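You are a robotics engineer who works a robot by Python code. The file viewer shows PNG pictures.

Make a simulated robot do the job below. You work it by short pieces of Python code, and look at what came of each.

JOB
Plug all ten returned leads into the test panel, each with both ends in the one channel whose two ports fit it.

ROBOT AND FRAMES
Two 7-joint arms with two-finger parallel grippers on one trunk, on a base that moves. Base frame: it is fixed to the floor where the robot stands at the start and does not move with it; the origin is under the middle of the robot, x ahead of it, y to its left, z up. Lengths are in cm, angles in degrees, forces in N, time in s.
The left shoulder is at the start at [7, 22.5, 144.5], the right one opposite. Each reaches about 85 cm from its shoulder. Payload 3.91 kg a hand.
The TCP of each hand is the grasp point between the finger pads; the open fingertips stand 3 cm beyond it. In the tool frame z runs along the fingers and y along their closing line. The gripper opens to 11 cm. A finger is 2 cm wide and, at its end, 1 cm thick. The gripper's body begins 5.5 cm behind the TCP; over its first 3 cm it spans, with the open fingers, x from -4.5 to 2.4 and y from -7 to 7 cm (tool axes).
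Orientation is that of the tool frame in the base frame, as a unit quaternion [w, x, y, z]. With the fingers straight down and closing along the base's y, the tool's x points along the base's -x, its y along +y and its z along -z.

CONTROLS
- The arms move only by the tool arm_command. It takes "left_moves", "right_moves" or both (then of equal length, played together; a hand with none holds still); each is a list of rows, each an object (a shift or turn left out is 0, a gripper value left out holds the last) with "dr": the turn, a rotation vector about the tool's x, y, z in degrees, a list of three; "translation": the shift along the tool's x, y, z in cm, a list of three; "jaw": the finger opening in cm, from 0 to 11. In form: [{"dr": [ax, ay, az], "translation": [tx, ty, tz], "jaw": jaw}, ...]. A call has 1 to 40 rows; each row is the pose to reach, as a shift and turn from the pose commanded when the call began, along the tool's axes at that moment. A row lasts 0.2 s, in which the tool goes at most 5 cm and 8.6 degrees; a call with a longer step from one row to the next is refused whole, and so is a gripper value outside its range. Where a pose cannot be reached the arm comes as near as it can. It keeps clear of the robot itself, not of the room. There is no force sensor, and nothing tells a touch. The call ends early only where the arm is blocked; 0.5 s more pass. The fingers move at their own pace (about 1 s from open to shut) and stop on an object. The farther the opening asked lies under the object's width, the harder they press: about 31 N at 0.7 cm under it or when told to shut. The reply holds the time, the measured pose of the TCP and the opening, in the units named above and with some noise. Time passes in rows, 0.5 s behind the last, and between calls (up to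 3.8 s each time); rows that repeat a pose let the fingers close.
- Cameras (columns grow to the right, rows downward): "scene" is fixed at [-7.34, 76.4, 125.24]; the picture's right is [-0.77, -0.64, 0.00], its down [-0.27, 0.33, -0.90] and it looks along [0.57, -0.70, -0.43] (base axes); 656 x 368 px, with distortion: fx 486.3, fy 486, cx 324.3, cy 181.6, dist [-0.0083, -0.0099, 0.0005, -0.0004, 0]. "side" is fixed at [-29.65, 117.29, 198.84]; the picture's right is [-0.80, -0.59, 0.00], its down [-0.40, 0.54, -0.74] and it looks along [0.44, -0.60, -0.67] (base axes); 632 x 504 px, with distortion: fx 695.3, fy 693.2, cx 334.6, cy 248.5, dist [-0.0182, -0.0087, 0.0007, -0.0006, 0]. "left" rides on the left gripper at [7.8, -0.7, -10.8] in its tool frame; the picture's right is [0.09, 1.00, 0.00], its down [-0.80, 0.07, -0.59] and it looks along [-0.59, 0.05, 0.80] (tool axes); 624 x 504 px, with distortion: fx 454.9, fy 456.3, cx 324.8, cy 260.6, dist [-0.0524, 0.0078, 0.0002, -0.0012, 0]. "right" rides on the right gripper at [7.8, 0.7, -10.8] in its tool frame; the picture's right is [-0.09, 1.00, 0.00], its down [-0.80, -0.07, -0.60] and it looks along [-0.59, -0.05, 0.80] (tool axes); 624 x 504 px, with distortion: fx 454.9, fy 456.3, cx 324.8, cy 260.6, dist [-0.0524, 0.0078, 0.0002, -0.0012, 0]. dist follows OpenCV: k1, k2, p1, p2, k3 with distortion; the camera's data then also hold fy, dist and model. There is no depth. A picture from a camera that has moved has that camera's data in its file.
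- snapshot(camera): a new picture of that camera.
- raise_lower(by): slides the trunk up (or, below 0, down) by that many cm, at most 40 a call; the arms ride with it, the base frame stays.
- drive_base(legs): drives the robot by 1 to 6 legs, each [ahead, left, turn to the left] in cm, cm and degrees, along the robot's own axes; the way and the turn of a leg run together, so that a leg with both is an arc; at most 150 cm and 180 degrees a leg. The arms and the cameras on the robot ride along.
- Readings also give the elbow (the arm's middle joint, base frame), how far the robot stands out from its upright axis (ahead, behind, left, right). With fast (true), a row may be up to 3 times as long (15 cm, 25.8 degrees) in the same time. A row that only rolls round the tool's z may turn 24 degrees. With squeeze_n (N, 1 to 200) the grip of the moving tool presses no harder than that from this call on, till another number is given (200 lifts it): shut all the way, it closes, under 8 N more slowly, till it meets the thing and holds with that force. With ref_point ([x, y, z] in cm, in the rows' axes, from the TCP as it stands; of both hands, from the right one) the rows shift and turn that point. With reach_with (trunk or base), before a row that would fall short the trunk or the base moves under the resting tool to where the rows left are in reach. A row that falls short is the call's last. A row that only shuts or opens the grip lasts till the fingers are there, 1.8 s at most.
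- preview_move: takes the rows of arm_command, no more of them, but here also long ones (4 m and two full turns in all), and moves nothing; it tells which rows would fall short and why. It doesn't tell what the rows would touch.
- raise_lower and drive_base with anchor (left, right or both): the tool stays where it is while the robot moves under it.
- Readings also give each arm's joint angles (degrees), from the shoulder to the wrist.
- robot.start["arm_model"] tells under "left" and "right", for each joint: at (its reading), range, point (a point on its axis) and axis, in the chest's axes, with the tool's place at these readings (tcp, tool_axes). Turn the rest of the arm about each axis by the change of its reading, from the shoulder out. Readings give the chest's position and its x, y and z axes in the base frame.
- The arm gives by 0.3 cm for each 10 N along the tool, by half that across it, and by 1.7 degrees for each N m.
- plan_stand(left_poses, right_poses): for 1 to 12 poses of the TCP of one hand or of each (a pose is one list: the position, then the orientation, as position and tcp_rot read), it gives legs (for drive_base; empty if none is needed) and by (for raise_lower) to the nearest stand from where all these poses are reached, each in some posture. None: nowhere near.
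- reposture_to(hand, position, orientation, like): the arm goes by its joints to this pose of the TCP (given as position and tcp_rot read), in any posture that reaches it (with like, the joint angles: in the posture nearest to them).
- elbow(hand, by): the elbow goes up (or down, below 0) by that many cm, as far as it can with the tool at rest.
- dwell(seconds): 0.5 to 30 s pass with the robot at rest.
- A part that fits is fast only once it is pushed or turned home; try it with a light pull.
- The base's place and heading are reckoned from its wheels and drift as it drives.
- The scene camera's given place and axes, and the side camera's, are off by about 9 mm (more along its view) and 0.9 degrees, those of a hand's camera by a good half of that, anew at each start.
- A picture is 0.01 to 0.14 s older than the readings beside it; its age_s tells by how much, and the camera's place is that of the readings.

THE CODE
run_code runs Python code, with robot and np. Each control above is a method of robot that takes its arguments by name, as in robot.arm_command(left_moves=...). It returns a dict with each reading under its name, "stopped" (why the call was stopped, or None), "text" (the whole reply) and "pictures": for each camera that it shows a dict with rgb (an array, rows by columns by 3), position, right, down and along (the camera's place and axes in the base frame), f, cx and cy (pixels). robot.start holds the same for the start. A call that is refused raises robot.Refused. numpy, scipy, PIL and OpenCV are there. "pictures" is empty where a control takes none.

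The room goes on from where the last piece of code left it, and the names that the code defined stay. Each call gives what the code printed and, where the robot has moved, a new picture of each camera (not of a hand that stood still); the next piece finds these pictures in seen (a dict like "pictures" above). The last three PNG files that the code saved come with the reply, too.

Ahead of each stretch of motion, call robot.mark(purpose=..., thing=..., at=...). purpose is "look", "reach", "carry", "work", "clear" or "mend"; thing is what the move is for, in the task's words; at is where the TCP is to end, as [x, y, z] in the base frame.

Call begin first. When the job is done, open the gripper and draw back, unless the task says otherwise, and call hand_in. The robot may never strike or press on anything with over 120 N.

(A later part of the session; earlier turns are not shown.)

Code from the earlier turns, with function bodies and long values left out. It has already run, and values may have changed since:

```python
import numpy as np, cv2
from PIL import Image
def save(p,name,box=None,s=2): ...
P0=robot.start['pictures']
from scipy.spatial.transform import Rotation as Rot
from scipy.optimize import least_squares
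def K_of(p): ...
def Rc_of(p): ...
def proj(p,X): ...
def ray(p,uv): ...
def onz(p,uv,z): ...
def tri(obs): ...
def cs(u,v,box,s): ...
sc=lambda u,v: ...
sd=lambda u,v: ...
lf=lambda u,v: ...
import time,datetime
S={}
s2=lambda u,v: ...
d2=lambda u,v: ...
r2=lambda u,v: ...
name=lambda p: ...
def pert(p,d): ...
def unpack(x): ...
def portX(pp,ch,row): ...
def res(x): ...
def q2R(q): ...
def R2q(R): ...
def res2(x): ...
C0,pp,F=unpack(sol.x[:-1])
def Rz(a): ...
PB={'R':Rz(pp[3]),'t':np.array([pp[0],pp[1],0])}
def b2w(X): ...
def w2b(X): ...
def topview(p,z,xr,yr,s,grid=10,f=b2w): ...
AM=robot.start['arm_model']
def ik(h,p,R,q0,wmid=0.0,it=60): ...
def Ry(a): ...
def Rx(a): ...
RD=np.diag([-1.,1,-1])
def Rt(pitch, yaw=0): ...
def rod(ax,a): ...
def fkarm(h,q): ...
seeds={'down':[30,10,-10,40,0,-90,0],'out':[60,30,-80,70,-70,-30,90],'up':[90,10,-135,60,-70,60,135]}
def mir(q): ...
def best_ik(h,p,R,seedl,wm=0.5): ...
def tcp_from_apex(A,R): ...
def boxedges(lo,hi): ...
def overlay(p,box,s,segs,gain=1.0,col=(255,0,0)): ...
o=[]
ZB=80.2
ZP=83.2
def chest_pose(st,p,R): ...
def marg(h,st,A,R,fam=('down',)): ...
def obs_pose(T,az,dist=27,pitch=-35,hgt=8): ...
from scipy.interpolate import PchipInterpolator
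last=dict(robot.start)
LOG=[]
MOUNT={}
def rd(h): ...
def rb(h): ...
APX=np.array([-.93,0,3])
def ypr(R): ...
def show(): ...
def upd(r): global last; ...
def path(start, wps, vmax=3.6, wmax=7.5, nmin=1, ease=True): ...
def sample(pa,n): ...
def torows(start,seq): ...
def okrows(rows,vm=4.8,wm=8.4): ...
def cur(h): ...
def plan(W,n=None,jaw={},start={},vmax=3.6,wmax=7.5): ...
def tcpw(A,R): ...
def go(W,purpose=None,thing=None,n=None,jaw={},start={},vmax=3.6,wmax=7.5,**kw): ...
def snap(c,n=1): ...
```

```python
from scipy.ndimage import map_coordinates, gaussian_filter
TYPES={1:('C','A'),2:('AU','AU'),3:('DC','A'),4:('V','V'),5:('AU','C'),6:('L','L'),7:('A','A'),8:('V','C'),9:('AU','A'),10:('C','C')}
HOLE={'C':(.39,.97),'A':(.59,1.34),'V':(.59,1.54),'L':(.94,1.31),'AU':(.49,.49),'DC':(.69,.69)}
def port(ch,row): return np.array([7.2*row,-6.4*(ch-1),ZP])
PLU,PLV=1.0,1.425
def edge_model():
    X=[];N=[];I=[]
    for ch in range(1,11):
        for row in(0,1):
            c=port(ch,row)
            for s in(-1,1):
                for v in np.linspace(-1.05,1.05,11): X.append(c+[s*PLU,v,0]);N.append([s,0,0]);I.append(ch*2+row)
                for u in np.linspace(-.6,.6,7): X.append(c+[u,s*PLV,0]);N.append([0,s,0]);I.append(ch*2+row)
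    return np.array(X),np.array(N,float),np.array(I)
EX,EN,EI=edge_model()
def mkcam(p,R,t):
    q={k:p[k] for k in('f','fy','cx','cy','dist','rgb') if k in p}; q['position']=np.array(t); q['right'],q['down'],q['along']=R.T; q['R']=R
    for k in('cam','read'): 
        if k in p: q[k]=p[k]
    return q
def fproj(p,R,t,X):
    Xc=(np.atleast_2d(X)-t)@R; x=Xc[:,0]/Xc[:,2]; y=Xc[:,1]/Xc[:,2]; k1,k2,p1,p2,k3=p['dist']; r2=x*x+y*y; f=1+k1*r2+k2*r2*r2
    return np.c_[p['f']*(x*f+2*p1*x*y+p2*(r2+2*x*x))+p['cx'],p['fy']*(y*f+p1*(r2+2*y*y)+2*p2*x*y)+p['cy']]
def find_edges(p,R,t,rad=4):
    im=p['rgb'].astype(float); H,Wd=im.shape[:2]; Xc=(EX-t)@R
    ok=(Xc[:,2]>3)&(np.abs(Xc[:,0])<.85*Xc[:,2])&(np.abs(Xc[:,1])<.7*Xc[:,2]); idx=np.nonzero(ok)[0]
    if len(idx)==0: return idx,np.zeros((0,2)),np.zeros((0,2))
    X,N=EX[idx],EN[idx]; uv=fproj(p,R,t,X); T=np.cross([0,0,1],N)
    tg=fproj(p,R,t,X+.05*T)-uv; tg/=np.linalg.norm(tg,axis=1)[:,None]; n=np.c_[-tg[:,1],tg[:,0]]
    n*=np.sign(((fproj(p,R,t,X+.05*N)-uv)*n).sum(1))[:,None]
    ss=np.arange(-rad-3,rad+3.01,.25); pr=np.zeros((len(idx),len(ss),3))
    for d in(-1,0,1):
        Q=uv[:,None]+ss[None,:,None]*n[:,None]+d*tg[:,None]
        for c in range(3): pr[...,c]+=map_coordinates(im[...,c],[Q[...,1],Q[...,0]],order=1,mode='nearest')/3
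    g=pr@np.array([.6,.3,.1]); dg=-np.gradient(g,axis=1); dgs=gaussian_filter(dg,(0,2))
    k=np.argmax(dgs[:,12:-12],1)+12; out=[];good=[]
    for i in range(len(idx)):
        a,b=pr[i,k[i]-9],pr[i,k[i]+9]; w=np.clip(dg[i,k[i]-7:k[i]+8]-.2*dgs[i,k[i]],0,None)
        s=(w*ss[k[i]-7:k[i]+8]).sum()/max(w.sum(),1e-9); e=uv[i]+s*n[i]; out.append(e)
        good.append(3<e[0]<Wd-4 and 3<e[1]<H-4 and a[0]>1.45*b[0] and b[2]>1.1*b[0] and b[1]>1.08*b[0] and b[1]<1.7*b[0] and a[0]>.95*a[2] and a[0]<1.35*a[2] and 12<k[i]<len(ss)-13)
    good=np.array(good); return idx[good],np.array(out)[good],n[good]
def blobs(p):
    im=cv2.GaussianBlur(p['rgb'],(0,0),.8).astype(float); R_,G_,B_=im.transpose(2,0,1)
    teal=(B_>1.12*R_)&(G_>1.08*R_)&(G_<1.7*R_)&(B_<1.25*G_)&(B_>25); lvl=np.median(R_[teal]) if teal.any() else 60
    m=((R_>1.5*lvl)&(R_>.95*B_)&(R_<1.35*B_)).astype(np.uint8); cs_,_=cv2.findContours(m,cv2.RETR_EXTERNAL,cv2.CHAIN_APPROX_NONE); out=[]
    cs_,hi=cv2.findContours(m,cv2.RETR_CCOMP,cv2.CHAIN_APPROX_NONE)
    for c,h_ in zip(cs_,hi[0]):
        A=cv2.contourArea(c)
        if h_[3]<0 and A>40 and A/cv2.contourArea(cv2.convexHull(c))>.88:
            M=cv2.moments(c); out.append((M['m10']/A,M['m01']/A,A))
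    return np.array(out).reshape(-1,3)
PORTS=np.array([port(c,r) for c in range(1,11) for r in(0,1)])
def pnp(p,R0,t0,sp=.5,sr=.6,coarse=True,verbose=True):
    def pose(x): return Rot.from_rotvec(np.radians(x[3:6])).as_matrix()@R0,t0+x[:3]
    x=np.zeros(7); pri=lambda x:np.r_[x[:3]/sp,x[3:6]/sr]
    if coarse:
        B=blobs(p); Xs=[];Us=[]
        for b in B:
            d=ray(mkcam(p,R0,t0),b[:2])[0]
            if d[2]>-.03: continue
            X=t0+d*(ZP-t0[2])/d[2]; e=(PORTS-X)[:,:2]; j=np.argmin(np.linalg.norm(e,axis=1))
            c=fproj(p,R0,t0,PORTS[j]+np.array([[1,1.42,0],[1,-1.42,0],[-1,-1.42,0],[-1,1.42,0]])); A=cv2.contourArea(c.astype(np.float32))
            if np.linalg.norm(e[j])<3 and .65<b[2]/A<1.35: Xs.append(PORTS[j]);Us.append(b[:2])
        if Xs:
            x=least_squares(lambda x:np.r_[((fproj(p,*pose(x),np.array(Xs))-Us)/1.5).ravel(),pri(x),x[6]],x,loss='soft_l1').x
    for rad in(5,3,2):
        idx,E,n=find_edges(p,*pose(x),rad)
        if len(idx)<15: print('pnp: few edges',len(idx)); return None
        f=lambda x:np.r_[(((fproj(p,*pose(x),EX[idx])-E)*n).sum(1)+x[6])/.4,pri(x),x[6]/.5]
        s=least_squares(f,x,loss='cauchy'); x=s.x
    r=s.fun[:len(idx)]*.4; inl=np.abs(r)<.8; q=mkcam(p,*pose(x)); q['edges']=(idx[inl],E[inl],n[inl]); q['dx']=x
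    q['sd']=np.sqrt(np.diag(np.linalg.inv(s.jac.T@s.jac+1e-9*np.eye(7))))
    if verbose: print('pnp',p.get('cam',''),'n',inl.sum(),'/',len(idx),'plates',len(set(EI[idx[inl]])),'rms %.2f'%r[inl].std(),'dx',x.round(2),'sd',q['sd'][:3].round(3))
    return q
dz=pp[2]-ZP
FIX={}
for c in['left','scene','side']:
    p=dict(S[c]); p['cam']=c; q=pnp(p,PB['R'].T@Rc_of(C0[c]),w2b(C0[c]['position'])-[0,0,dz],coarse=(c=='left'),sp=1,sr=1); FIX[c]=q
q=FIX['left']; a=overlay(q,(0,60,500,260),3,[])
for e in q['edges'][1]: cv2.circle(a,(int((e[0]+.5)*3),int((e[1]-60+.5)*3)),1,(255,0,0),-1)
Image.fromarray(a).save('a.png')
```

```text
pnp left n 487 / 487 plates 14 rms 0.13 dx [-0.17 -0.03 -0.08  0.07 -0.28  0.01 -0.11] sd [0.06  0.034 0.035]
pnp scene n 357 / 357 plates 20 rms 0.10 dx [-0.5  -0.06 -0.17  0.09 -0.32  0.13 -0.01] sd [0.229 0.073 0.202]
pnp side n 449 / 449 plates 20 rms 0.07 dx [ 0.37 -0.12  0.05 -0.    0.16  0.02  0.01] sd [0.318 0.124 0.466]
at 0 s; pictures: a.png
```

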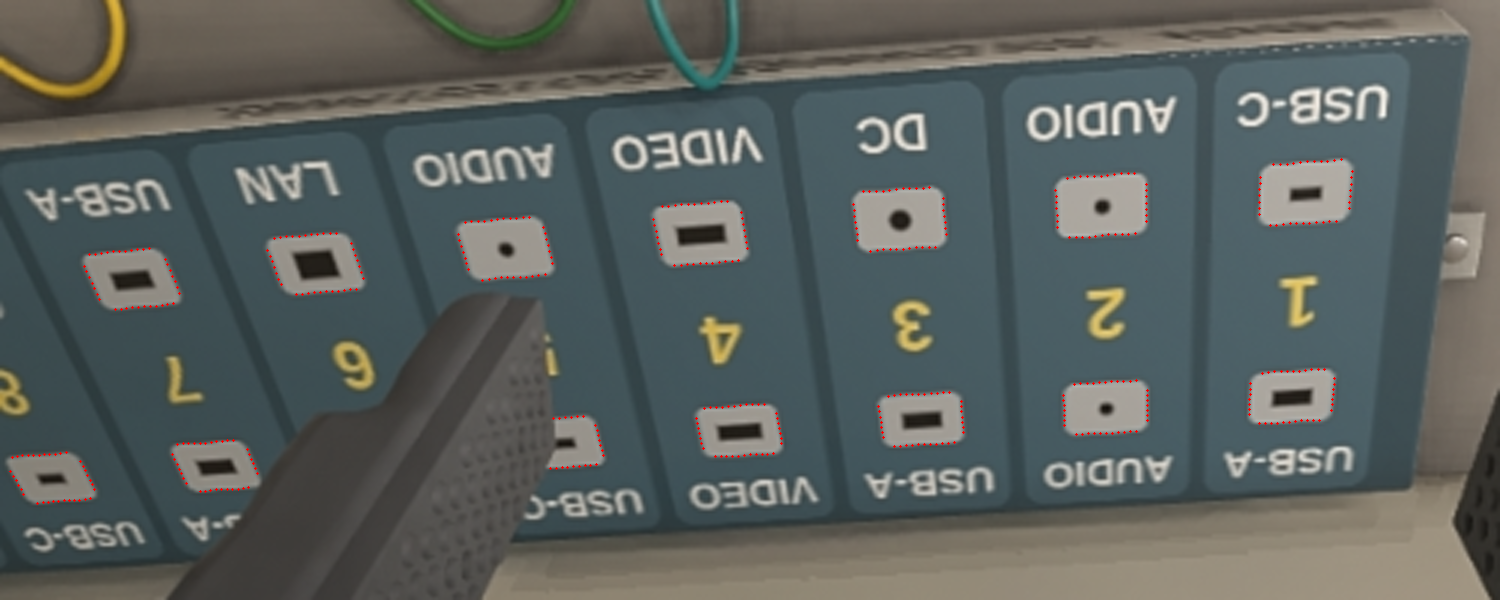

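```python
HE={}
for h in('left','right'):
    t,R=rd(h); HE[h]=(R.T@Rc_of(C0[h]),R.T@(C0[h]['position']-t)); print(h,HE[h][1],np.degrees(Rot.from_matrix(HE[h][0]@MOUNT[h][0].T).as_rotvec()))
PB['t']=np.array([pp[0],pp[1],dz])
CAL=[]; FIX['left']['read']=dict(last); FIX['left']['stand']=0; FIX['left']['given']=(Rc_of(P0['left']),P0['left']['position']); CAL.append(FIX['left']); STAND=0
def handcam(p):
    h=p['cam']; t=np.array(p['read'][h+'_position']); R=q2R(p['read'][h+'_tcp_rot'])
    q=mkcam(p,PB['R'].T@R@HE[h][0],w2b(t+R@HE[h][1])); q['given']=(Rc_of(p),p['position']); q['stand']=STAND; return q
def locate(p,keep=True,**kw):
    q0=handcam(p); q=pnp(p,q0['R'],q0['position'],**kw)
    if q is not None:
        q['given']=q0['given']; q['stand']=STAND
        if keep: CAL.append(q)
    return q
robot.mark(purpose='reach',thing='red lead',at=[54.4,45.0,113.8])
r=upd(robot.drive_base(legs=[[2.4,15.0,0]])); STAND=1
print(r['text']); show()
p=snap('left',2); q=locate(p,sp=1.5,sr=1.5)
for h in('left','right'):
    p=r['pictures'].get(h)
    if p: t,R=rd(h); print(h,R.T@(p['position']-t),np.degrees(Rot.from_matrix(R.T@Rc_of(p)@MOUNT[h][0].T).as_rotvec()))
```

```text
left [  7.686  -1.169 -11.172] [ 0.33   0.    -0.021]
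right [  7.803   0.948 -10.472] [ 0.515 -0.039  0.418]
t: 2.0
left_position: [54.33, 44.99, 113.74]
left_tcp_rot: [-0.003, 0.0, 1.0, -0.001]
left_finger_gap: 11.01
left_joint angles: [88.4, 51.4, -95.1, 86.4, -83.5, -0.6, 125.1]
left_elbow: [29.61, 59.55, 143.6]
right_position: [32.01, -24.4, 102.65]
right_tcp_rot: [-0.002, -0.001, 1.0, -0.002]
right_finger_gap: 10.99
right_joint angles: [-18.3, -5.0, 28.4, 121.4, 18.6, -103.6, -46.7]
right_elbow: [1.81, -6.11, 115.74]
trunk travel left (down, up): [-94.0, 0.0]
robot x, y, heading: [1.93, 14.49, 0.2]
stands out: [57.3, 26.5, 51.9, 46.1]
chest position: [2.85, 14.88, 144.47]
chest axes: [[1.0, 0.0013, -0.0033], [-0.0013, 1.0, -0.0019], [0.0033, 0.0019, 1.0]]
left apex [ -2.08   5.1  110.84] ypr [-9.3  0.3 -0.1] gap 11.01 q [88, 51, -95, 86, -84, -1, 125] elbow [-25.  24. 144.]
right apex [-35.32 -59.78  99.75] ypr [-9.2  0.2 -0.2] gap 10.99 q [-18, -5, 28, 121, 19, -104, -47] elbow [-63. -37. 116.]
t 2.0 chest [-58.6 -16.1 144.6] hd -9.1 stopped None
pnp left n 314 / 314 plates 10 rms 0.14 dx [-0.23 -0.19 -0.05  0.13 -0.27  0.04 -0.11] sd [0.083 0.059 0.059]
at 2 s; pictures: scene, right, left, side
```

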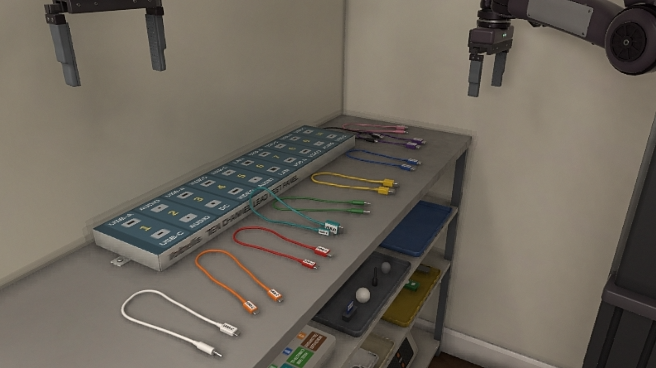

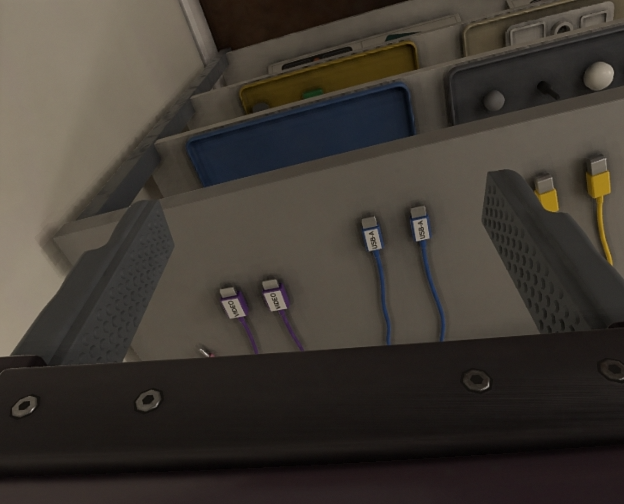

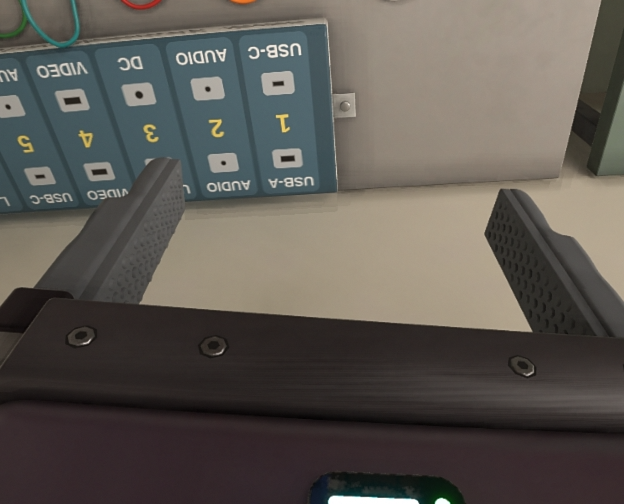

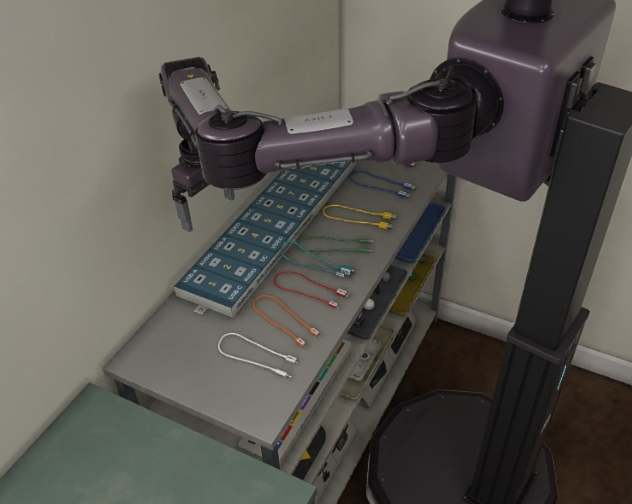

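```python
def chk(h,p):
    t,R=rd(h); print(h,'given cam in tool',R.T@(p['position']-t),np.degrees(Rot.from_matrix(R.T@Rc_of(p)@MOUNT[h][0].T).as_rotvec()))
for h in('left','right'): chk(h,seen[h])
chk('left',q if 0 else snap('left'))
o=[]
for c in('scene','side'): o.append(topview(FIX[c],ZB+.8,(-28,-14),(-24,-4),36,grid=2,f=lambda X:X))
Image.fromarray(np.hstack(o)).save('a.png')
W={'left':[([-21,-12.3,88],Rt(33)),([-22.3,-12.3,80.5],Rt(42))]}
m=plan(W); print(len(m['left_moves'])); print(robot.preview_move(**m)['text'])
```

```text
left given cam in tool [  7.895  -0.622 -10.822] [ 0.055 -0.109  0.035]
right given cam in tool [  7.712   0.672 -10.872] [-0.126  0.012  0.12 ]
left given cam in tool [  7.895  -0.622 -10.822] [ 0.055 -0.109  0.035]
13
left hand would fall short: row 12, 13 (row 12: joint 3 at its end (1 is at the shoulder); short by 0.4 cm and 0.0 degrees; another posture of the arm reaches the last pose; with reach_with the robot looks for a place from which the rows are in reach)
at 2 s; pictures: scene, side, a.png
```

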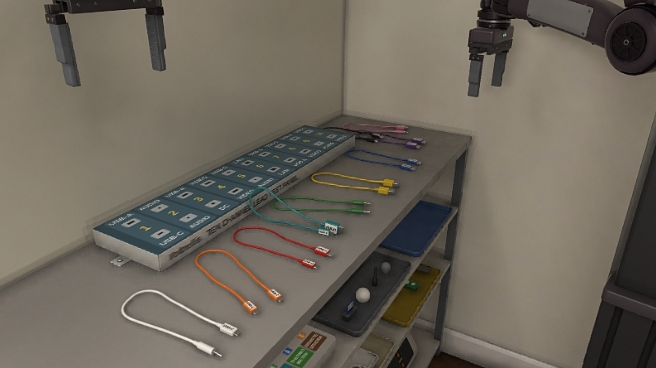

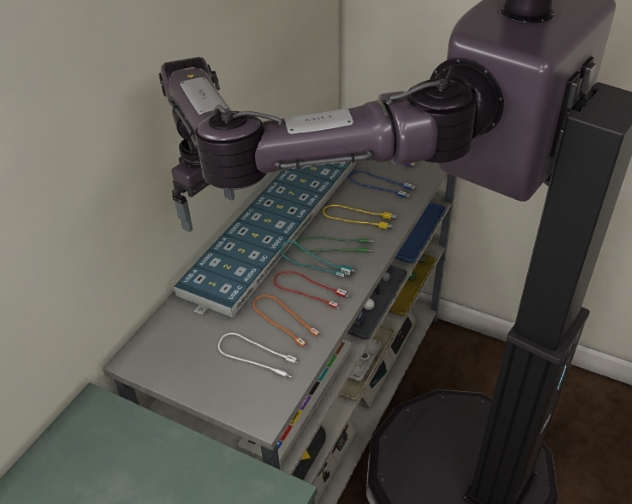

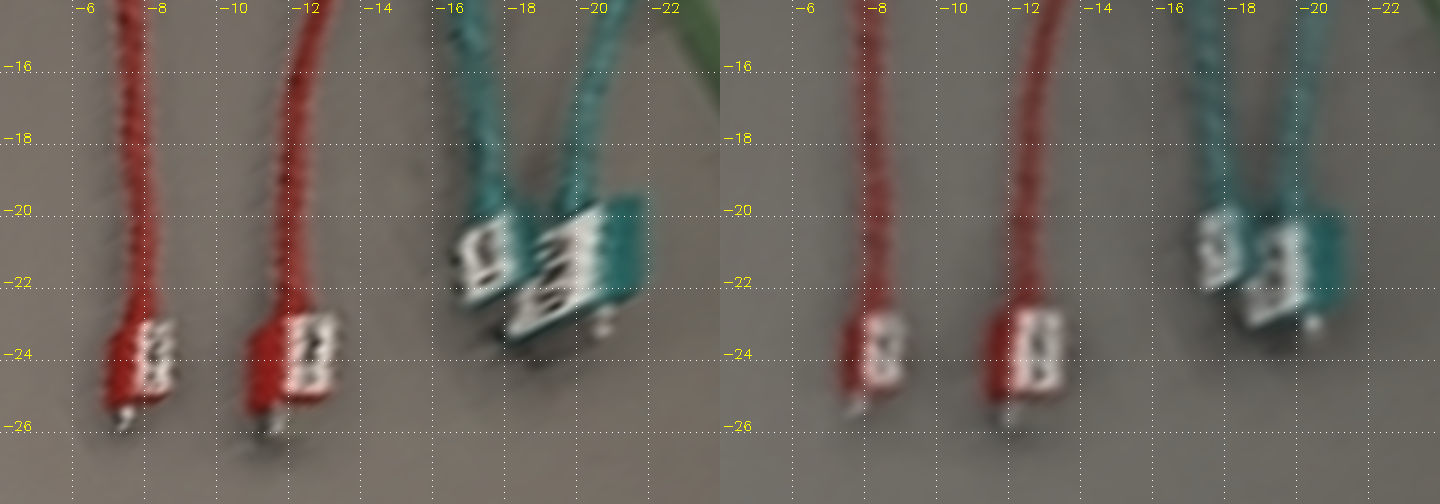

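```python
def stand():
    c=w2b(last['chest position']); hd=last['robot x, y, heading'][2]-np.degrees(np.arctan2(PB['R'][1,0],PB['R'][0,0])); return (c[0],c[1],hd,c[2])
def jointpath(h,q1,n=9):
    st=stand(); q0=np.array(last[h+'_joint angles'])
    for s in np.linspace(0,1,n):
        t,R,P,A=fkarm(h,q0+(q1-q0)*s); f=lambda X:Rz(st[2])@X+[st[0],st[1],st[3]]
        print(f(t+R@APX).round(1),ypr(Rz(st[2])@R).round(0),'wrist',f(P[5]).round(0),'elbow',f(P[3]).round(0))
for A,R in[([-23.45,-12.6,80.3],Rt(42)),([-23,-12.6,84],Rt(40)),([-22,-12.6,90],Rt(32))]:
    m,q1,P=marg('left',stand(),A,R); print(m,q1.round(0))
jointpath('left',q1)
```

```text
12.071256290657278 [ 21. -11.   2.  36.  -3. -99.  19.]
8.322230315439327 [  14.  -11.   -6.   53.   14. -107.    5.]
1.04084858871758 [   6.   -7.  -14.   75.   19. -114.    6.]
[ -2.4   5.1 111.3] [-9. -0. -0.] wrist [ -3.   5. 133.] elbow [-25.  24. 144.]
[  3.5  -5.  110. ] [-26. -17.   1.] wrist [ -3.  -2. 131.] elbow [-23.  21. 140.]
[  7.3 -14.3 110.5] [-37. -31.   6.] wrist [ -4.  -9. 129.] elbow [-23.  17. 136.]
[  9.6 -20.1 111.7] [-41. -40.  12.] wrist [ -4. -14. 127.] elbow [-24.  14. 131.]
[ 10.4 -21.5 111.2] [-36. -43.  15.] wrist [ -5. -17. 126.] elbow [-26.  11. 126.]
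[  8.7 -19.2 107.7] [-25. -36.  15.] wrist [ -6. -19. 124.] elbow [-29.   8. 122.]
[  2.9 -15.4 101.1] [-13. -20.  13.] wrist [ -6. -18. 121.] elbow [-33.   5. 119.]
[ -7.9 -12.6  94.1] [-5.  4.  9.] wrist [ -7. -16. 116.] elbow [-38.   3. 116.]
[-22.  -12.6  90. ] [ 0. 32.  0.] wrist [-11. -13. 109.] elbow [-44.  -0. 115.]
at 2 s; pictures: none, as the robot has not moved
```

```python
def swivel(h,st,A,R,q0,n=60,step=4):
    p,Rr=chest_pose(st,tcp_from_apex(A,R),R); lo,hi=np.array(AM[h]['range']).T; out=[]
    q,e,m,P=ik(h,p,Rr,q0,0.5)
    if e>.2: return [('fail',e,q.round(0))]
    for sg in(1,-1):
        qq=q.copy(); prev=None; L=[]
        for i in range(n):
            t,R_,P,Ax=fkarm(h,qq); J=np.vstack([np.cross(Ax,t-P).T,20*Ax.T]); nv=np.linalg.svd(J)[2][-1]
            nv=nv*(np.sign(nv@prev) if prev is not None else sg); prev=nv
            L.append((round(P[3][2]+st[3],1),round(float(np.minimum(qq-lo,hi-qq).min())),qq.round(0).astype(int).tolist()))
            qq,e,m,P=ik(h,p,Rr,qq+step*nv,0)
            if e>.1 or m<.01: break
        out=L[::-1]+out if sg==-1 else L
    return out
for A,R in[([-18,-9,97],Rt(5)),([-21,-12,92],Rt(15))]:
    print(A)
    for l in swivel('left',stand(),A,R,last['left_joint angles'])[::6]: print('  ',l)
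```

```text
[-18, -9, 97]
   (np.float64(130.5), 1, [55, 37, -80, 97, -83, -24, 155])
   (np.float64(134.7), 10, [67, 37, -96, 99, -74, -16, 159])
   (np.float64(138.3), 9, [77, 35, -110, 100, -67, -10, 163])
   (np.float64(142.8), 3, [88, 30, -125, 102, -56, -3, 169])
[-21, -12, 92]
   (np.float64(141.0), 0, [85, 17, -133, 90, -48, 10, 172])
   (np.float64(137.1), 8, [76, 23, -119, 88, -60, 3, 164])
   (np.float64(133.0), 14, [66, 27, -103, 86, -70, -5, 157])
   (np.float64(129.8), 6, [57, 28, -90, 84, -78, -13, 153])
at 2 s; pictures: none, as the robot has not moved
```

```python
RD2=np.diag([1.,-1,-1]); APX=np.array([.93,0,3]); RD=RD2
def tcp_from_apex(A,R): return np.array(A)-R@APX
seeds={'down':[30,10,-10,40,0,-90,-150],'out':[60,30,-80,70,-70,-30,-90],'up':[90,10,-135,60,-70,60,-45]}
t0=time.time()
dvs=(-40,-30,-20,-10,0,10,20,30)
print('dv',dvs)
for hd in(-9.3,-25,-45):
  for zc in(144,134,124,114):
    st=(-59,0,hd,zc); s=''
    for A,R,fam in[([-23,0,80.3],Rt(35),'up'),([-23,0,80.3],Rt(35),'down'),([7.2,0,85],Rt(-55),'out')]:
        s+=' | '+fam+' '+' '.join('%3.0f'%marg('left',st,np.array(A)+[0,dv,0],R,(fam,))[0] for dv in dvs)
    print('%5.1f %3d'%(hd,zc),s)
print(time.time()-t0)
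```

```text
dv (-40, -30, -20, -10, 0, 10, 20, 30)
 -9.3 144  | up -24 -17 -13 -15   3  13  12  12 | down -30 -20  -9  -0  16  15  13  10 | out -31 -17  -9  -2  28  45  52  49
 -9.3 134  | up -25 -16 -10   7  14  13  11   9 | down -30 -20  -8  -2  -1  -3  -4  -4 | out -31 -22  -4  27  45  60  63  65
 -9.3 124  | up -21 -17  -3  17  16  13   8   3 | down -31 -19 -12  -5  -8 -11 -12 -13 | out -31 -24  15  36  52  49  46  48
 -9.3 114  | up -27 -12   2  19  17  12   5  -1 | down -32 -24 -13 -13 -17 -21 -23 -25 | out -36  -9  20  39  46  38  34  36
-25.0 144  | up -15 -12 -12  19  18  18  19  19 | down -16  -6  -1  18  16  10   9  12 | out -16  -8  -2  33  50  56  56  56
-25.0 134  | up -12  -8  13  17  17  15  13  12 | down -13  -6   4   2  -2  -3  -4  -4 | out -13  -3  30  50  57  55  54  58
-25.0 124  | up -11   2  19  18  15  10   4  -0 | down -17 -10  -4  -7  -9 -11 -12 -14 | out -10  16  39  43  44  37  36  40
-25.0 114  | up  -6   7  20  18  13   5  -4 -10 | down -15 -12 -11 -15 -20 -23 -26 -29 | out -14  22  35  35  34  26  24  28
-45.0 144  | up  -9  -4  25  24  26  29  33  38 | down  -7  -1  22  13  11   9   9  13 | out  -8  -2  41  59  52  49  46  43
-45.0 134  | up  -6  23  21  21  21  24  30  39 | down  -2  12   2  -0  -2  -3  -4  -3 | out  -3  40  44  46  49  47  46  41
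-45.0 124  | up   8  20  20  17  14  15  26  37 | down   9  -1  -5  -8 -10 -11 -13 -15 | out  26  39  36  39  31  28  31  40
-45.0 114  | up  19  20  18  13   4  16  17  19 | down  -5  -8 -14 -18 -22 -25 -30 -34 | out  32  27  25  30  21  14  17  21
8.788923501968384
at 2 s; pictures: none, as the robot has not moved
```

```python
def simulate(h,st,W,start=None,q0=None,every=3):
    start=start or cur(h); q=np.array(q0 if q0 is not None else last[h+'_joint angles'],float); pa=path(start,W); n=int(pa[0][-1]+3)
    for i,(A,R,_) in enumerate(sample(pa,n)):
        p,Rr=chest_pose(st,tcp_from_apex(A,R),R); q,e,m,P=ik(h,p,Rr,q,0.3,it=16); P=P@Rz(st[2]).T+[st[0],st[1],st[3]]
        if i%every==0 or i==n-1 or e>.3: print(i,A.round(0),ypr(R).round(0),'e%.1f m%2.0f'%(e,m),q.round(0).astype(int).tolist(),'elb',P[3].round(0),'wr',P[5].round(0))
    return q
st=stand(); st=(st[0],st[1],st[2],132.5)
q1=simulate('left',st,[([-23.4,-12.6,80.3],Rt(35)),([-20,-10,90],Rt(15)),([-5,0,95],Rt(-50)),([7.2,0,85],Rt(-55))],start=(np.array([-21,-12.6,90.]),Rt(30)),q0=seeds['up'])
```

```text
0 [-22. -13.  87.] [ 0. 32.  0.] e0.0 m15 [84, 20, -119, 82, -69, 29, -20] elb [-19.   9. 129.] wr [-11. -13. 106.]
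3 [-23. -12.  81.] [ 0. 34.  0.] e0.0 m15 [73, 16, -117, 71, -69, 26, -26] elb [-20.   7. 123.] wr [-12. -12. 100.]
6 [-19. -10.  90.] [ 0. 12.  0.] e0.0 m15 [88, 34, -114, 104, -69, 5, -11] elb [-21.  16. 131.] wr [-16. -10. 112.]
9 [-15.  -5.  93.] [  0. -14.   0.] e0.0 m15 [87, 47, -110, 120, -69, -27, -10] elb [-24.  22. 131.] wr [-21.  -5. 114.]
12 [-10.  -1.  95.] [  0. -39.   0.] e0.0 m17 [64, 64, -96, 127, -44, -60, -42] elb [-31.  29. 126.] wr [-24.  -1. 111.]
15 [-4.  0. 95.] [  0. -51.   0.] e0.0 m24 [49, 67, -92, 120, 7, -60, -89] elb [-34.  30. 124.] wr [-22.  -0. 108.]
18 [ 4.  0. 88.] [  0. -55.   0.] e0.0 m48 [41, 54, -85, 96, 15, -48, -98] elb [-32.  26. 118.] wr [-14.  -0. 100.]
20 [ 7.  0. 85.] [  0. -55.   0.] e0.0 m60 [39, 47, -83, 84, 15, -42, -98] elb [-31.  23. 116.] wr [-11.  -0.  97.]
at 2 s; pictures: none, as the robot has not moved
```

```python
PG=30; PI=-60
robot.mark(purpose='reach',thing='red lead',at=tcpw([-21.5,-12.5,87],Rt(PG)))
r=upd(robot.raise_lower(by=-12)); show()
q=locate(snap('left',2),sp=1,sr=1); chk('left',snap('left'))
W={'left':[([-13,-5,95],Rt(10,85)),([-21.5,-12.5,87],Rt(PG))]}
m=plan(W,jaw={'left':(3.4,8)}); print(len(m['left_moves'])); print(robot.preview_move(**m)['text'])
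simulate('left',stand(),W['left'],every=4)
```

```text
left apex [-3.97  5.26 99.05] ypr [170.7  -0.2   0. ] gap 11.01 q [89, 51, -95, 86, -84, 0, 125] elbow [-25.  24. 132.]
right apex [-37.26 -59.63  87.84] ypr [170.7  -0.2   0.1] gap 10.99 q [-18, -5, 28, 121, 19, -104, -47] elbow [-63. -37. 104.]
t 4.0 chest [-58.8 -16.3 132.6] hd -9.1 stopped None
pnp left n 227 / 227 plates 7 rms 0.16 dx [-0.2  -0.17 -0.06  0.1  -0.21  0.01 -0.15] sd [0.047 0.042 0.044]
left given cam in tool [  7.743  -0.6   -10.749] [0.1   0.022 0.097]
25
every row is in reach
0 [-4.  5. 99.] [167.   0.  -0.] e0.0 m 7 [96, 50, -107, 88, -77, 4, 124] elb [-25.  23. 134.] wr [ -4.   5. 121.]
4 [-7.  1. 98.] [139.   4.  -1.] e0.0 m12 [96, 52, -108, 100, -72, 0, 106] elb [-25.  24. 134.] wr [ -8.   2. 120.]
8 [-10.  -2.  97.] [111.   7.  -0.] e0.0 m15 [92, 53, -105, 106, -69, -2, 83] elb [-26.  24. 133.] wr [-11.  -0. 119.]
12 [-13.  -5.  95.] [84. 10.  0.] e0.0 m17 [87, 52, -103, 108, -67, -1, 58] elb [-25.  24. 131.] wr [-13.  -2. 117.]
16 [-16.  -8.  93.] [57. 15.  1.] e0.0 m18 [85, 47, -104, 105, -66, 5, 33] elb [-24.  22. 130.] wr [-13.  -4. 114.]
20 [-19. -10.  90.] [30. 22.  2.] e0.0 m17 [84, 37, -110, 96, -67, 15, 7] elb [-21.  17. 129.] wr [-12.  -8. 111.]
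24 [-21. -12.  87.] [ 3. 29.  0.] e0.0 m15 [84, 23, -117, 85, -69, 25, -17] elb [-19.  10. 129.] wr [-11. -12. 107.]
25 [-22. -12.  87.] [-0. 30. -0.] e0.0 m15 [83, 21, -118, 84, -69, 26, -20] elb [-19.   9. 128.] wr [-11. -13. 107.]
at 4 s; pictures: scene, right, left, side
```

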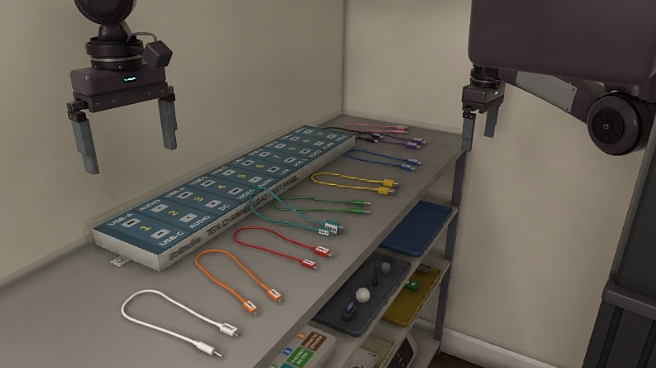

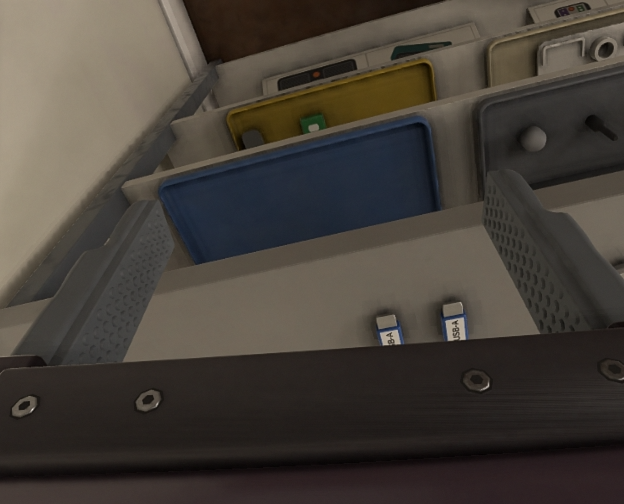

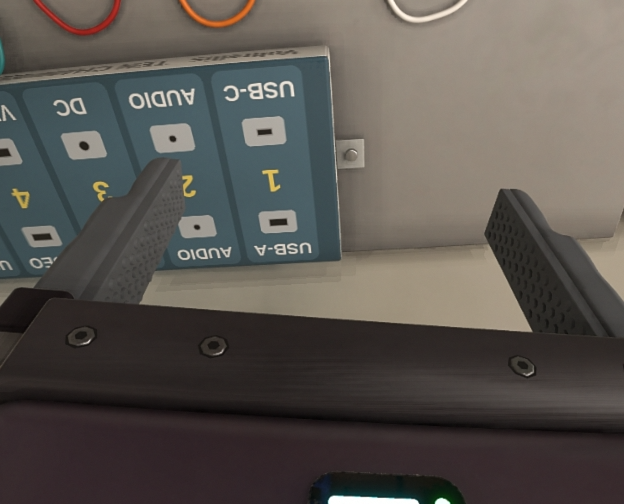

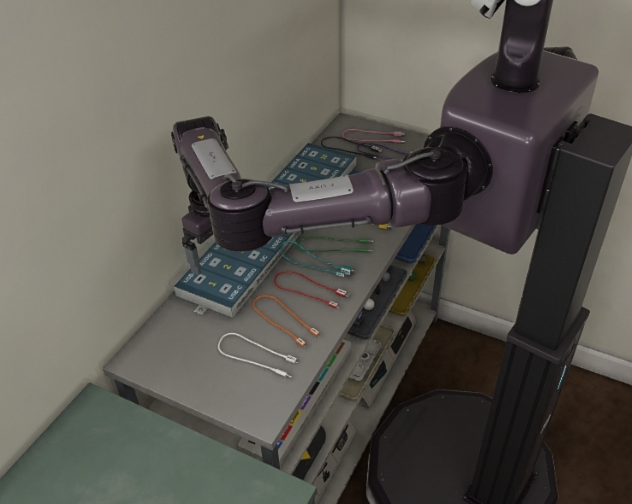

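```python
for q in CAL:
    Rg,tg=q['given']; print(q['stand'],(q['position']-w2b(tg)).round(2),np.degrees(Rot.from_matrix(q['R']@(PB['R'].T@Rg).T).as_rotvec()).round(2),tg)
S['side2']=snap('side',2)
r=go(W,'reach','red lead, USB-A plug',jaw={'left':(3.4,8)}); show()
H1=handcam(snap('left',2)); chk('left',snap('left'))
save(H1,'a.png',(150,0,500,300),3)
save(S['side2'],'b.png',(310,110,440,200),8)
```

```text
0 [-0.34 -0.6   0.31] [-0.26 -0.23  0.03] [ 44.28  29.41 124.61]
1 [-0.11 -0.77  0.3 ] [-0.12 -0.12  0.1 ] [ 46.5   44.39 124.61]
1 [-0.24 -0.75  0.37] [-0.13 -0.19  0.13] [ 46.59  44.24 112.72]
left apex [-21.73 -12.7   86.91] ypr [ 0.1 29.8  0. ] gap 3.39 q [90, 19, -126, 88, -60, 30, -14] elbow [-19.   9. 131.]
right apex [-37.23 -59.74  87.59] ypr [170.7  -0.1  -0. ] gap 10.99 q [-18, -5, 28, 122, 18, -104, -46] elbow [-63. -37. 103.]
t 10.1 chest [-58.7 -16.3 132.3] hd -9.1 stopped None
left given cam in tool [  7.833  -0.873 -10.887] [-0.001  0.077  0.114]
at 10 s; pictures: scene, left, side, a.png, b.png
```

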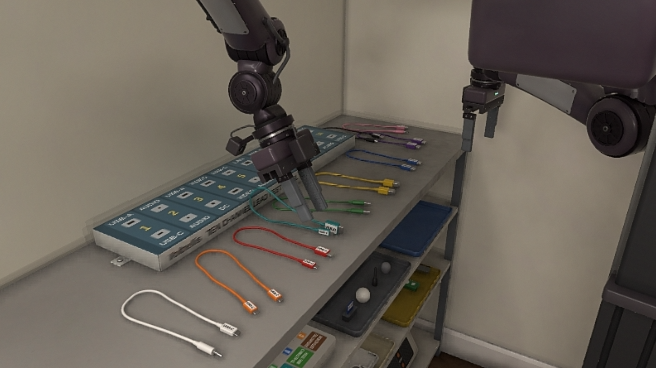

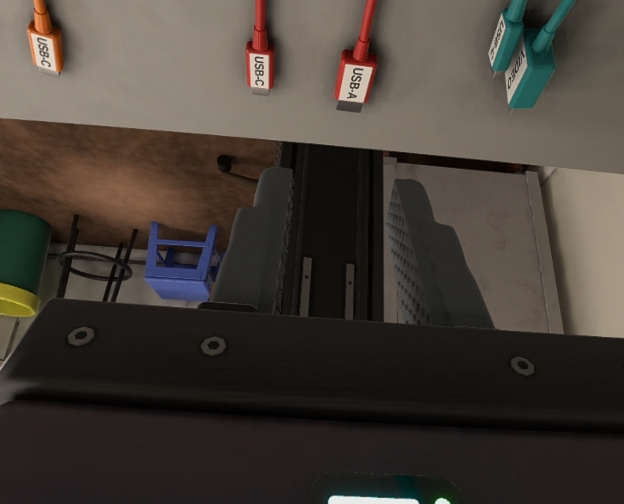

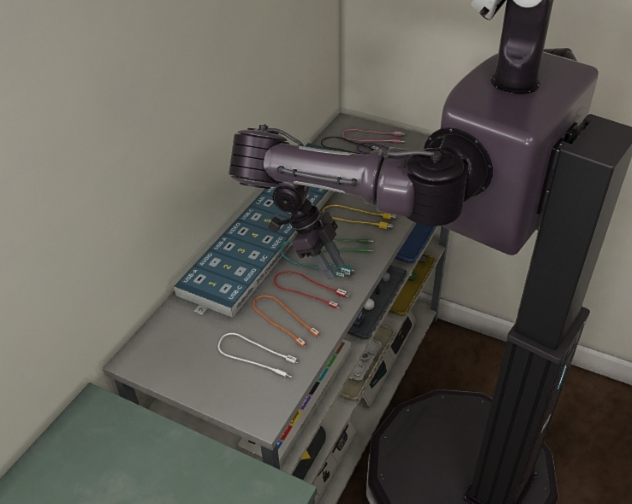

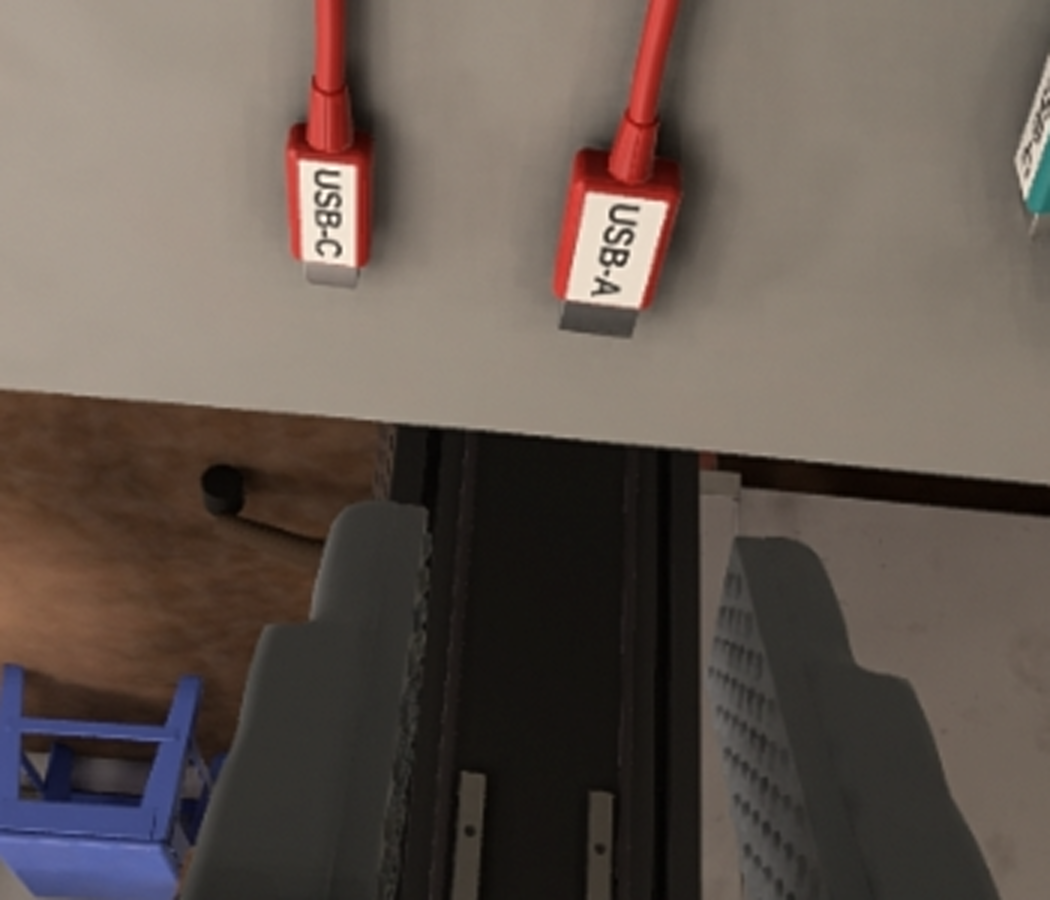

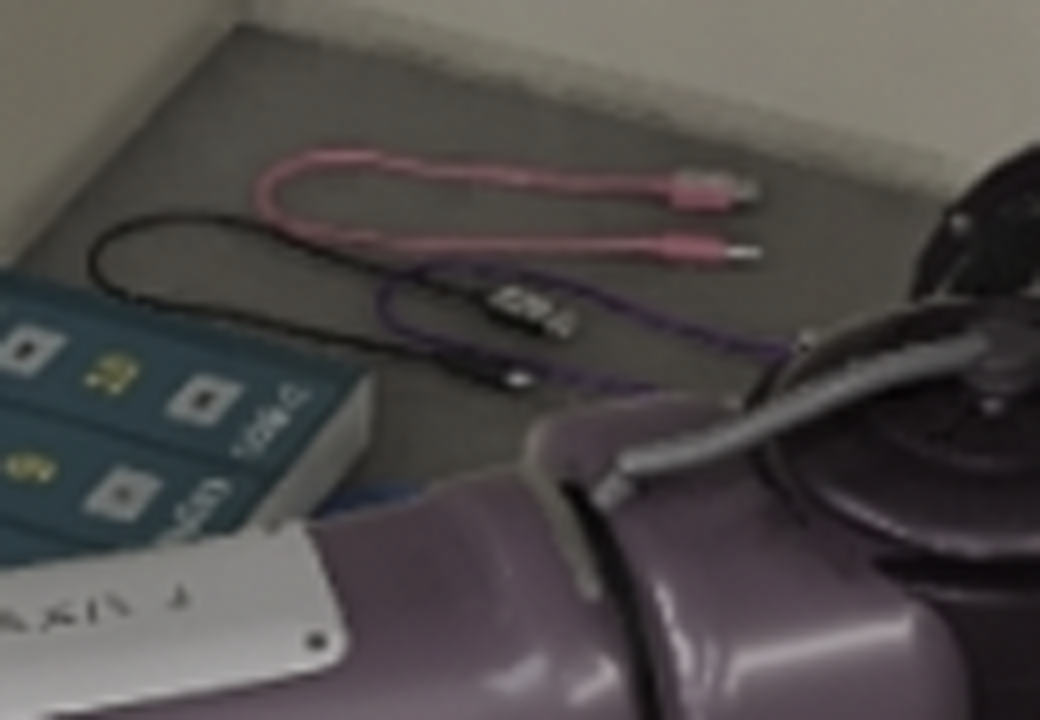

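```python
H1=handcam(snap('left',4))
def zoom(p,box,s,gain=1,step=10,segs=[],pts=[]):
    box=tuple(int(b) for b in box); a=overlay(p,box,s,segs,gain,(0,255,0))
    for x in range((box[0]//step+1)*step,box[2],step):
        c=int((x-box[0]+.5)*s); a[:8,c]=(255,255,0); cv2.putText(a,str(x),(c-12,20),0,.4,(255,255,0),1)
    for y in range((box[1]//step+1)*step,box[3],step):
        c=int((y-box[1]+.5)*s); a[c,:8]=(255,255,0); cv2.putText(a,str(y),(10,c+4),0,.4,(255,255,0),1)
    for e in pts: cv2.circle(a,(int((e[0]-box[0]+.5)*s),int((e[1]-box[1]+.5)*s)),2,(0,0,255),-1)
    return a
Image.fromarray(zoom(H1,(235,15,390,120),9)).save('a.png')
Image.fromarray(topview(H1,ZB+.8,(-28,-19),(-22,-6),80,grid=1,f=lambda X:X)).save('b.png')
```

```text
at 10 s; pictures: a.png, b.png
```

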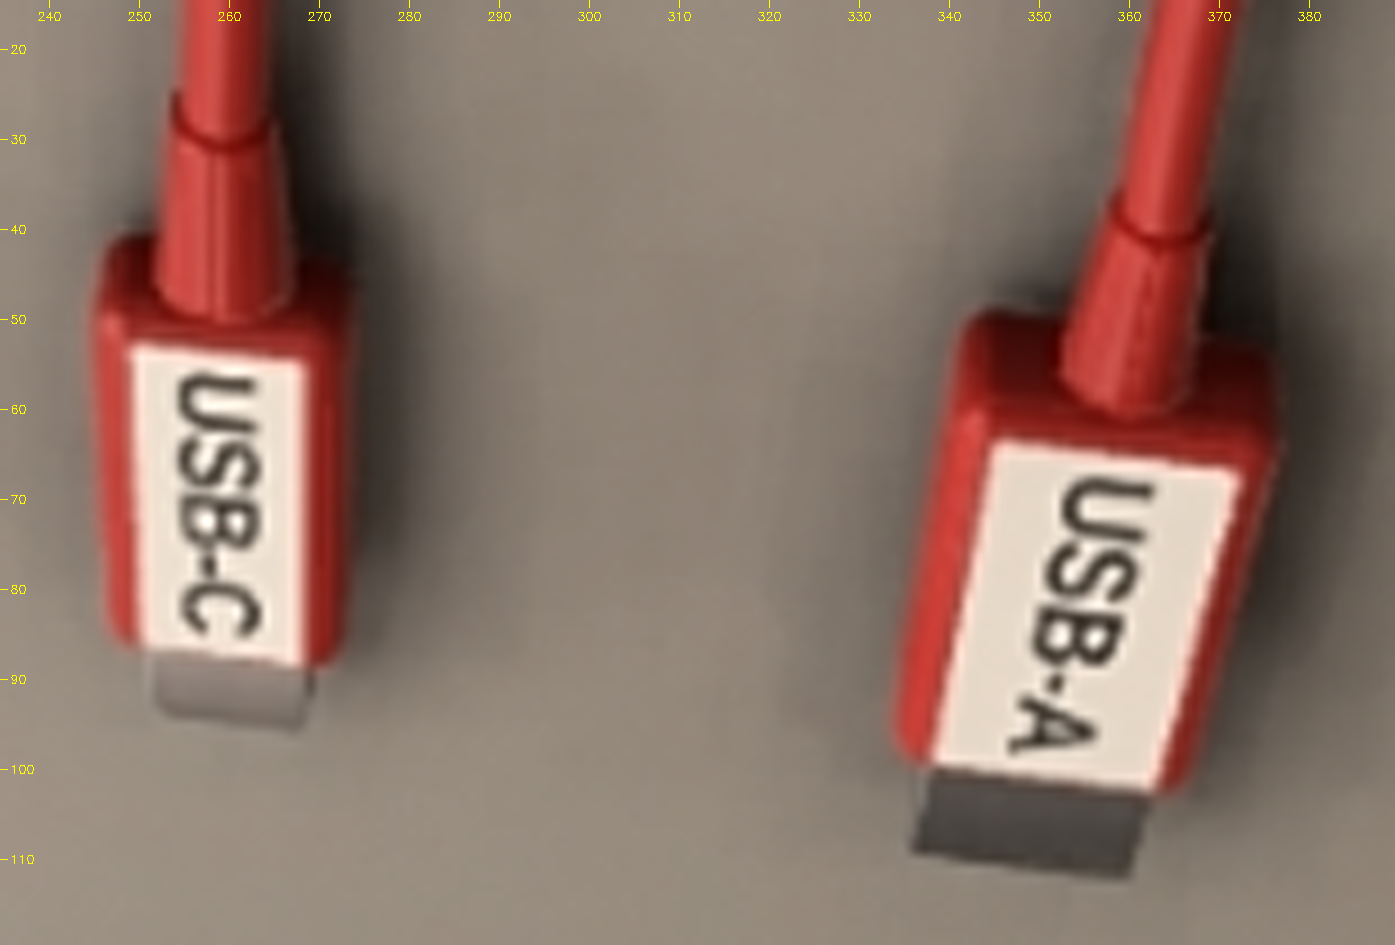

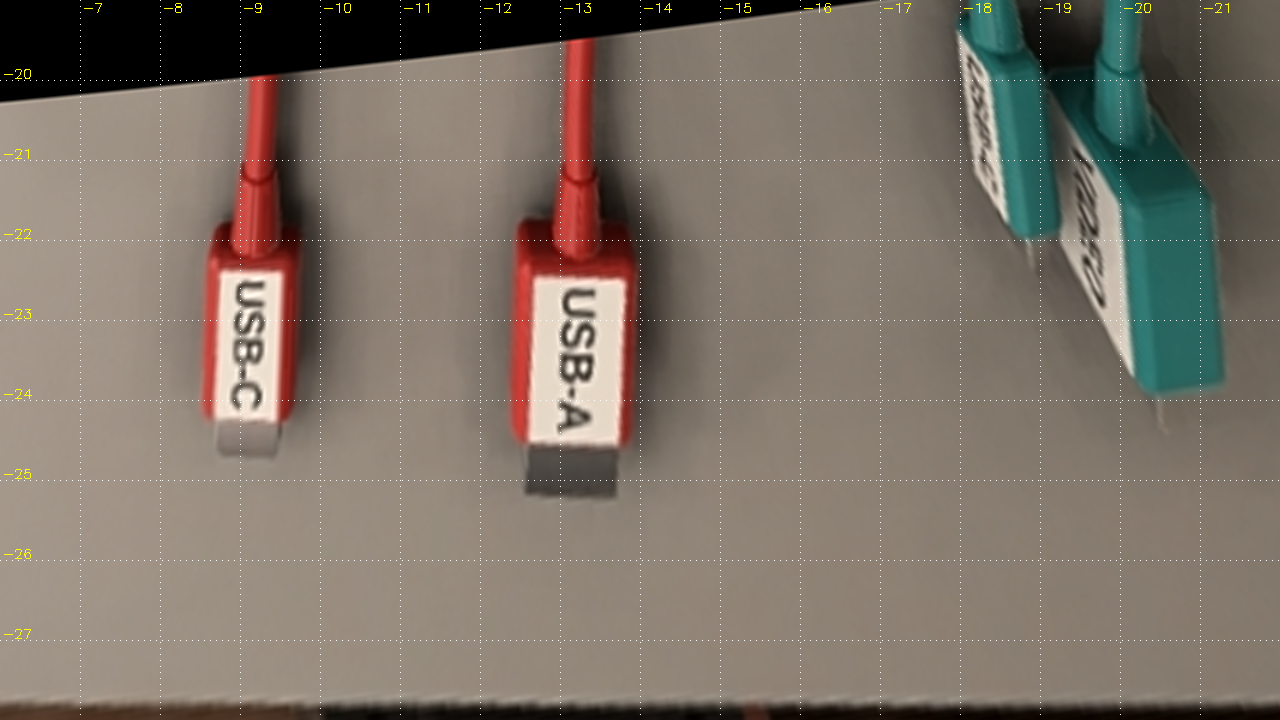

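```python
def toolpose(p):
    # mean of the TCP reading and the camera's own given place
    h=p['cam']; t=np.array(p['read'][h+'_position']); R=q2R(p['read'][h+'_tcp_rot'])
    Rg,tg=p['given'] if 'given' in p else (Rc_of(p),p['position'])
    R2=Rg@MOUNT[h][0].T; Rm=Rot.from_matrix([R,R2]).mean().as_matrix()
    return (t+tg-Rm@MOUNT[h][1])/2,Rm
CAL[0]['cam']='left'
CMD={'left':(np.array([-21.65,-12.6,86.95]),Rt(PG))}
W={'left':[([-23.1,-13.1,82.6],Rt(PG,-1))]}
r=go(W,'reach','red lead, USB-A plug',start=CMD,vmax=2); CMD['left']=(np.array(W['left'][-1][0]),W['left'][-1][1]); show()
H2=handcam(snap('left',4))
Image.fromarray(zoom(H2,(235,60,440,250),7,1.2)).save('a.png')
```

```text
left apex [-22.96 -13.13  82.53] ypr [-0.6 29.9  0.2] gap 3.39 q [84, 16, -128, 83, -58, 28, -15] elbow [-19.   7. 128.]
right apex [-37.23 -59.75  87.59] ypr [170.8  -0.1  -0. ] gap 10.99 q [-18, -5, 28, 122, 18, -104, -46] elbow [-63. -37. 103.]
t 11.3 chest [-58.7 -16.3 132.3] hd -9.1 stopped None
at 11 s; pictures: scene, left, side, a.png
```

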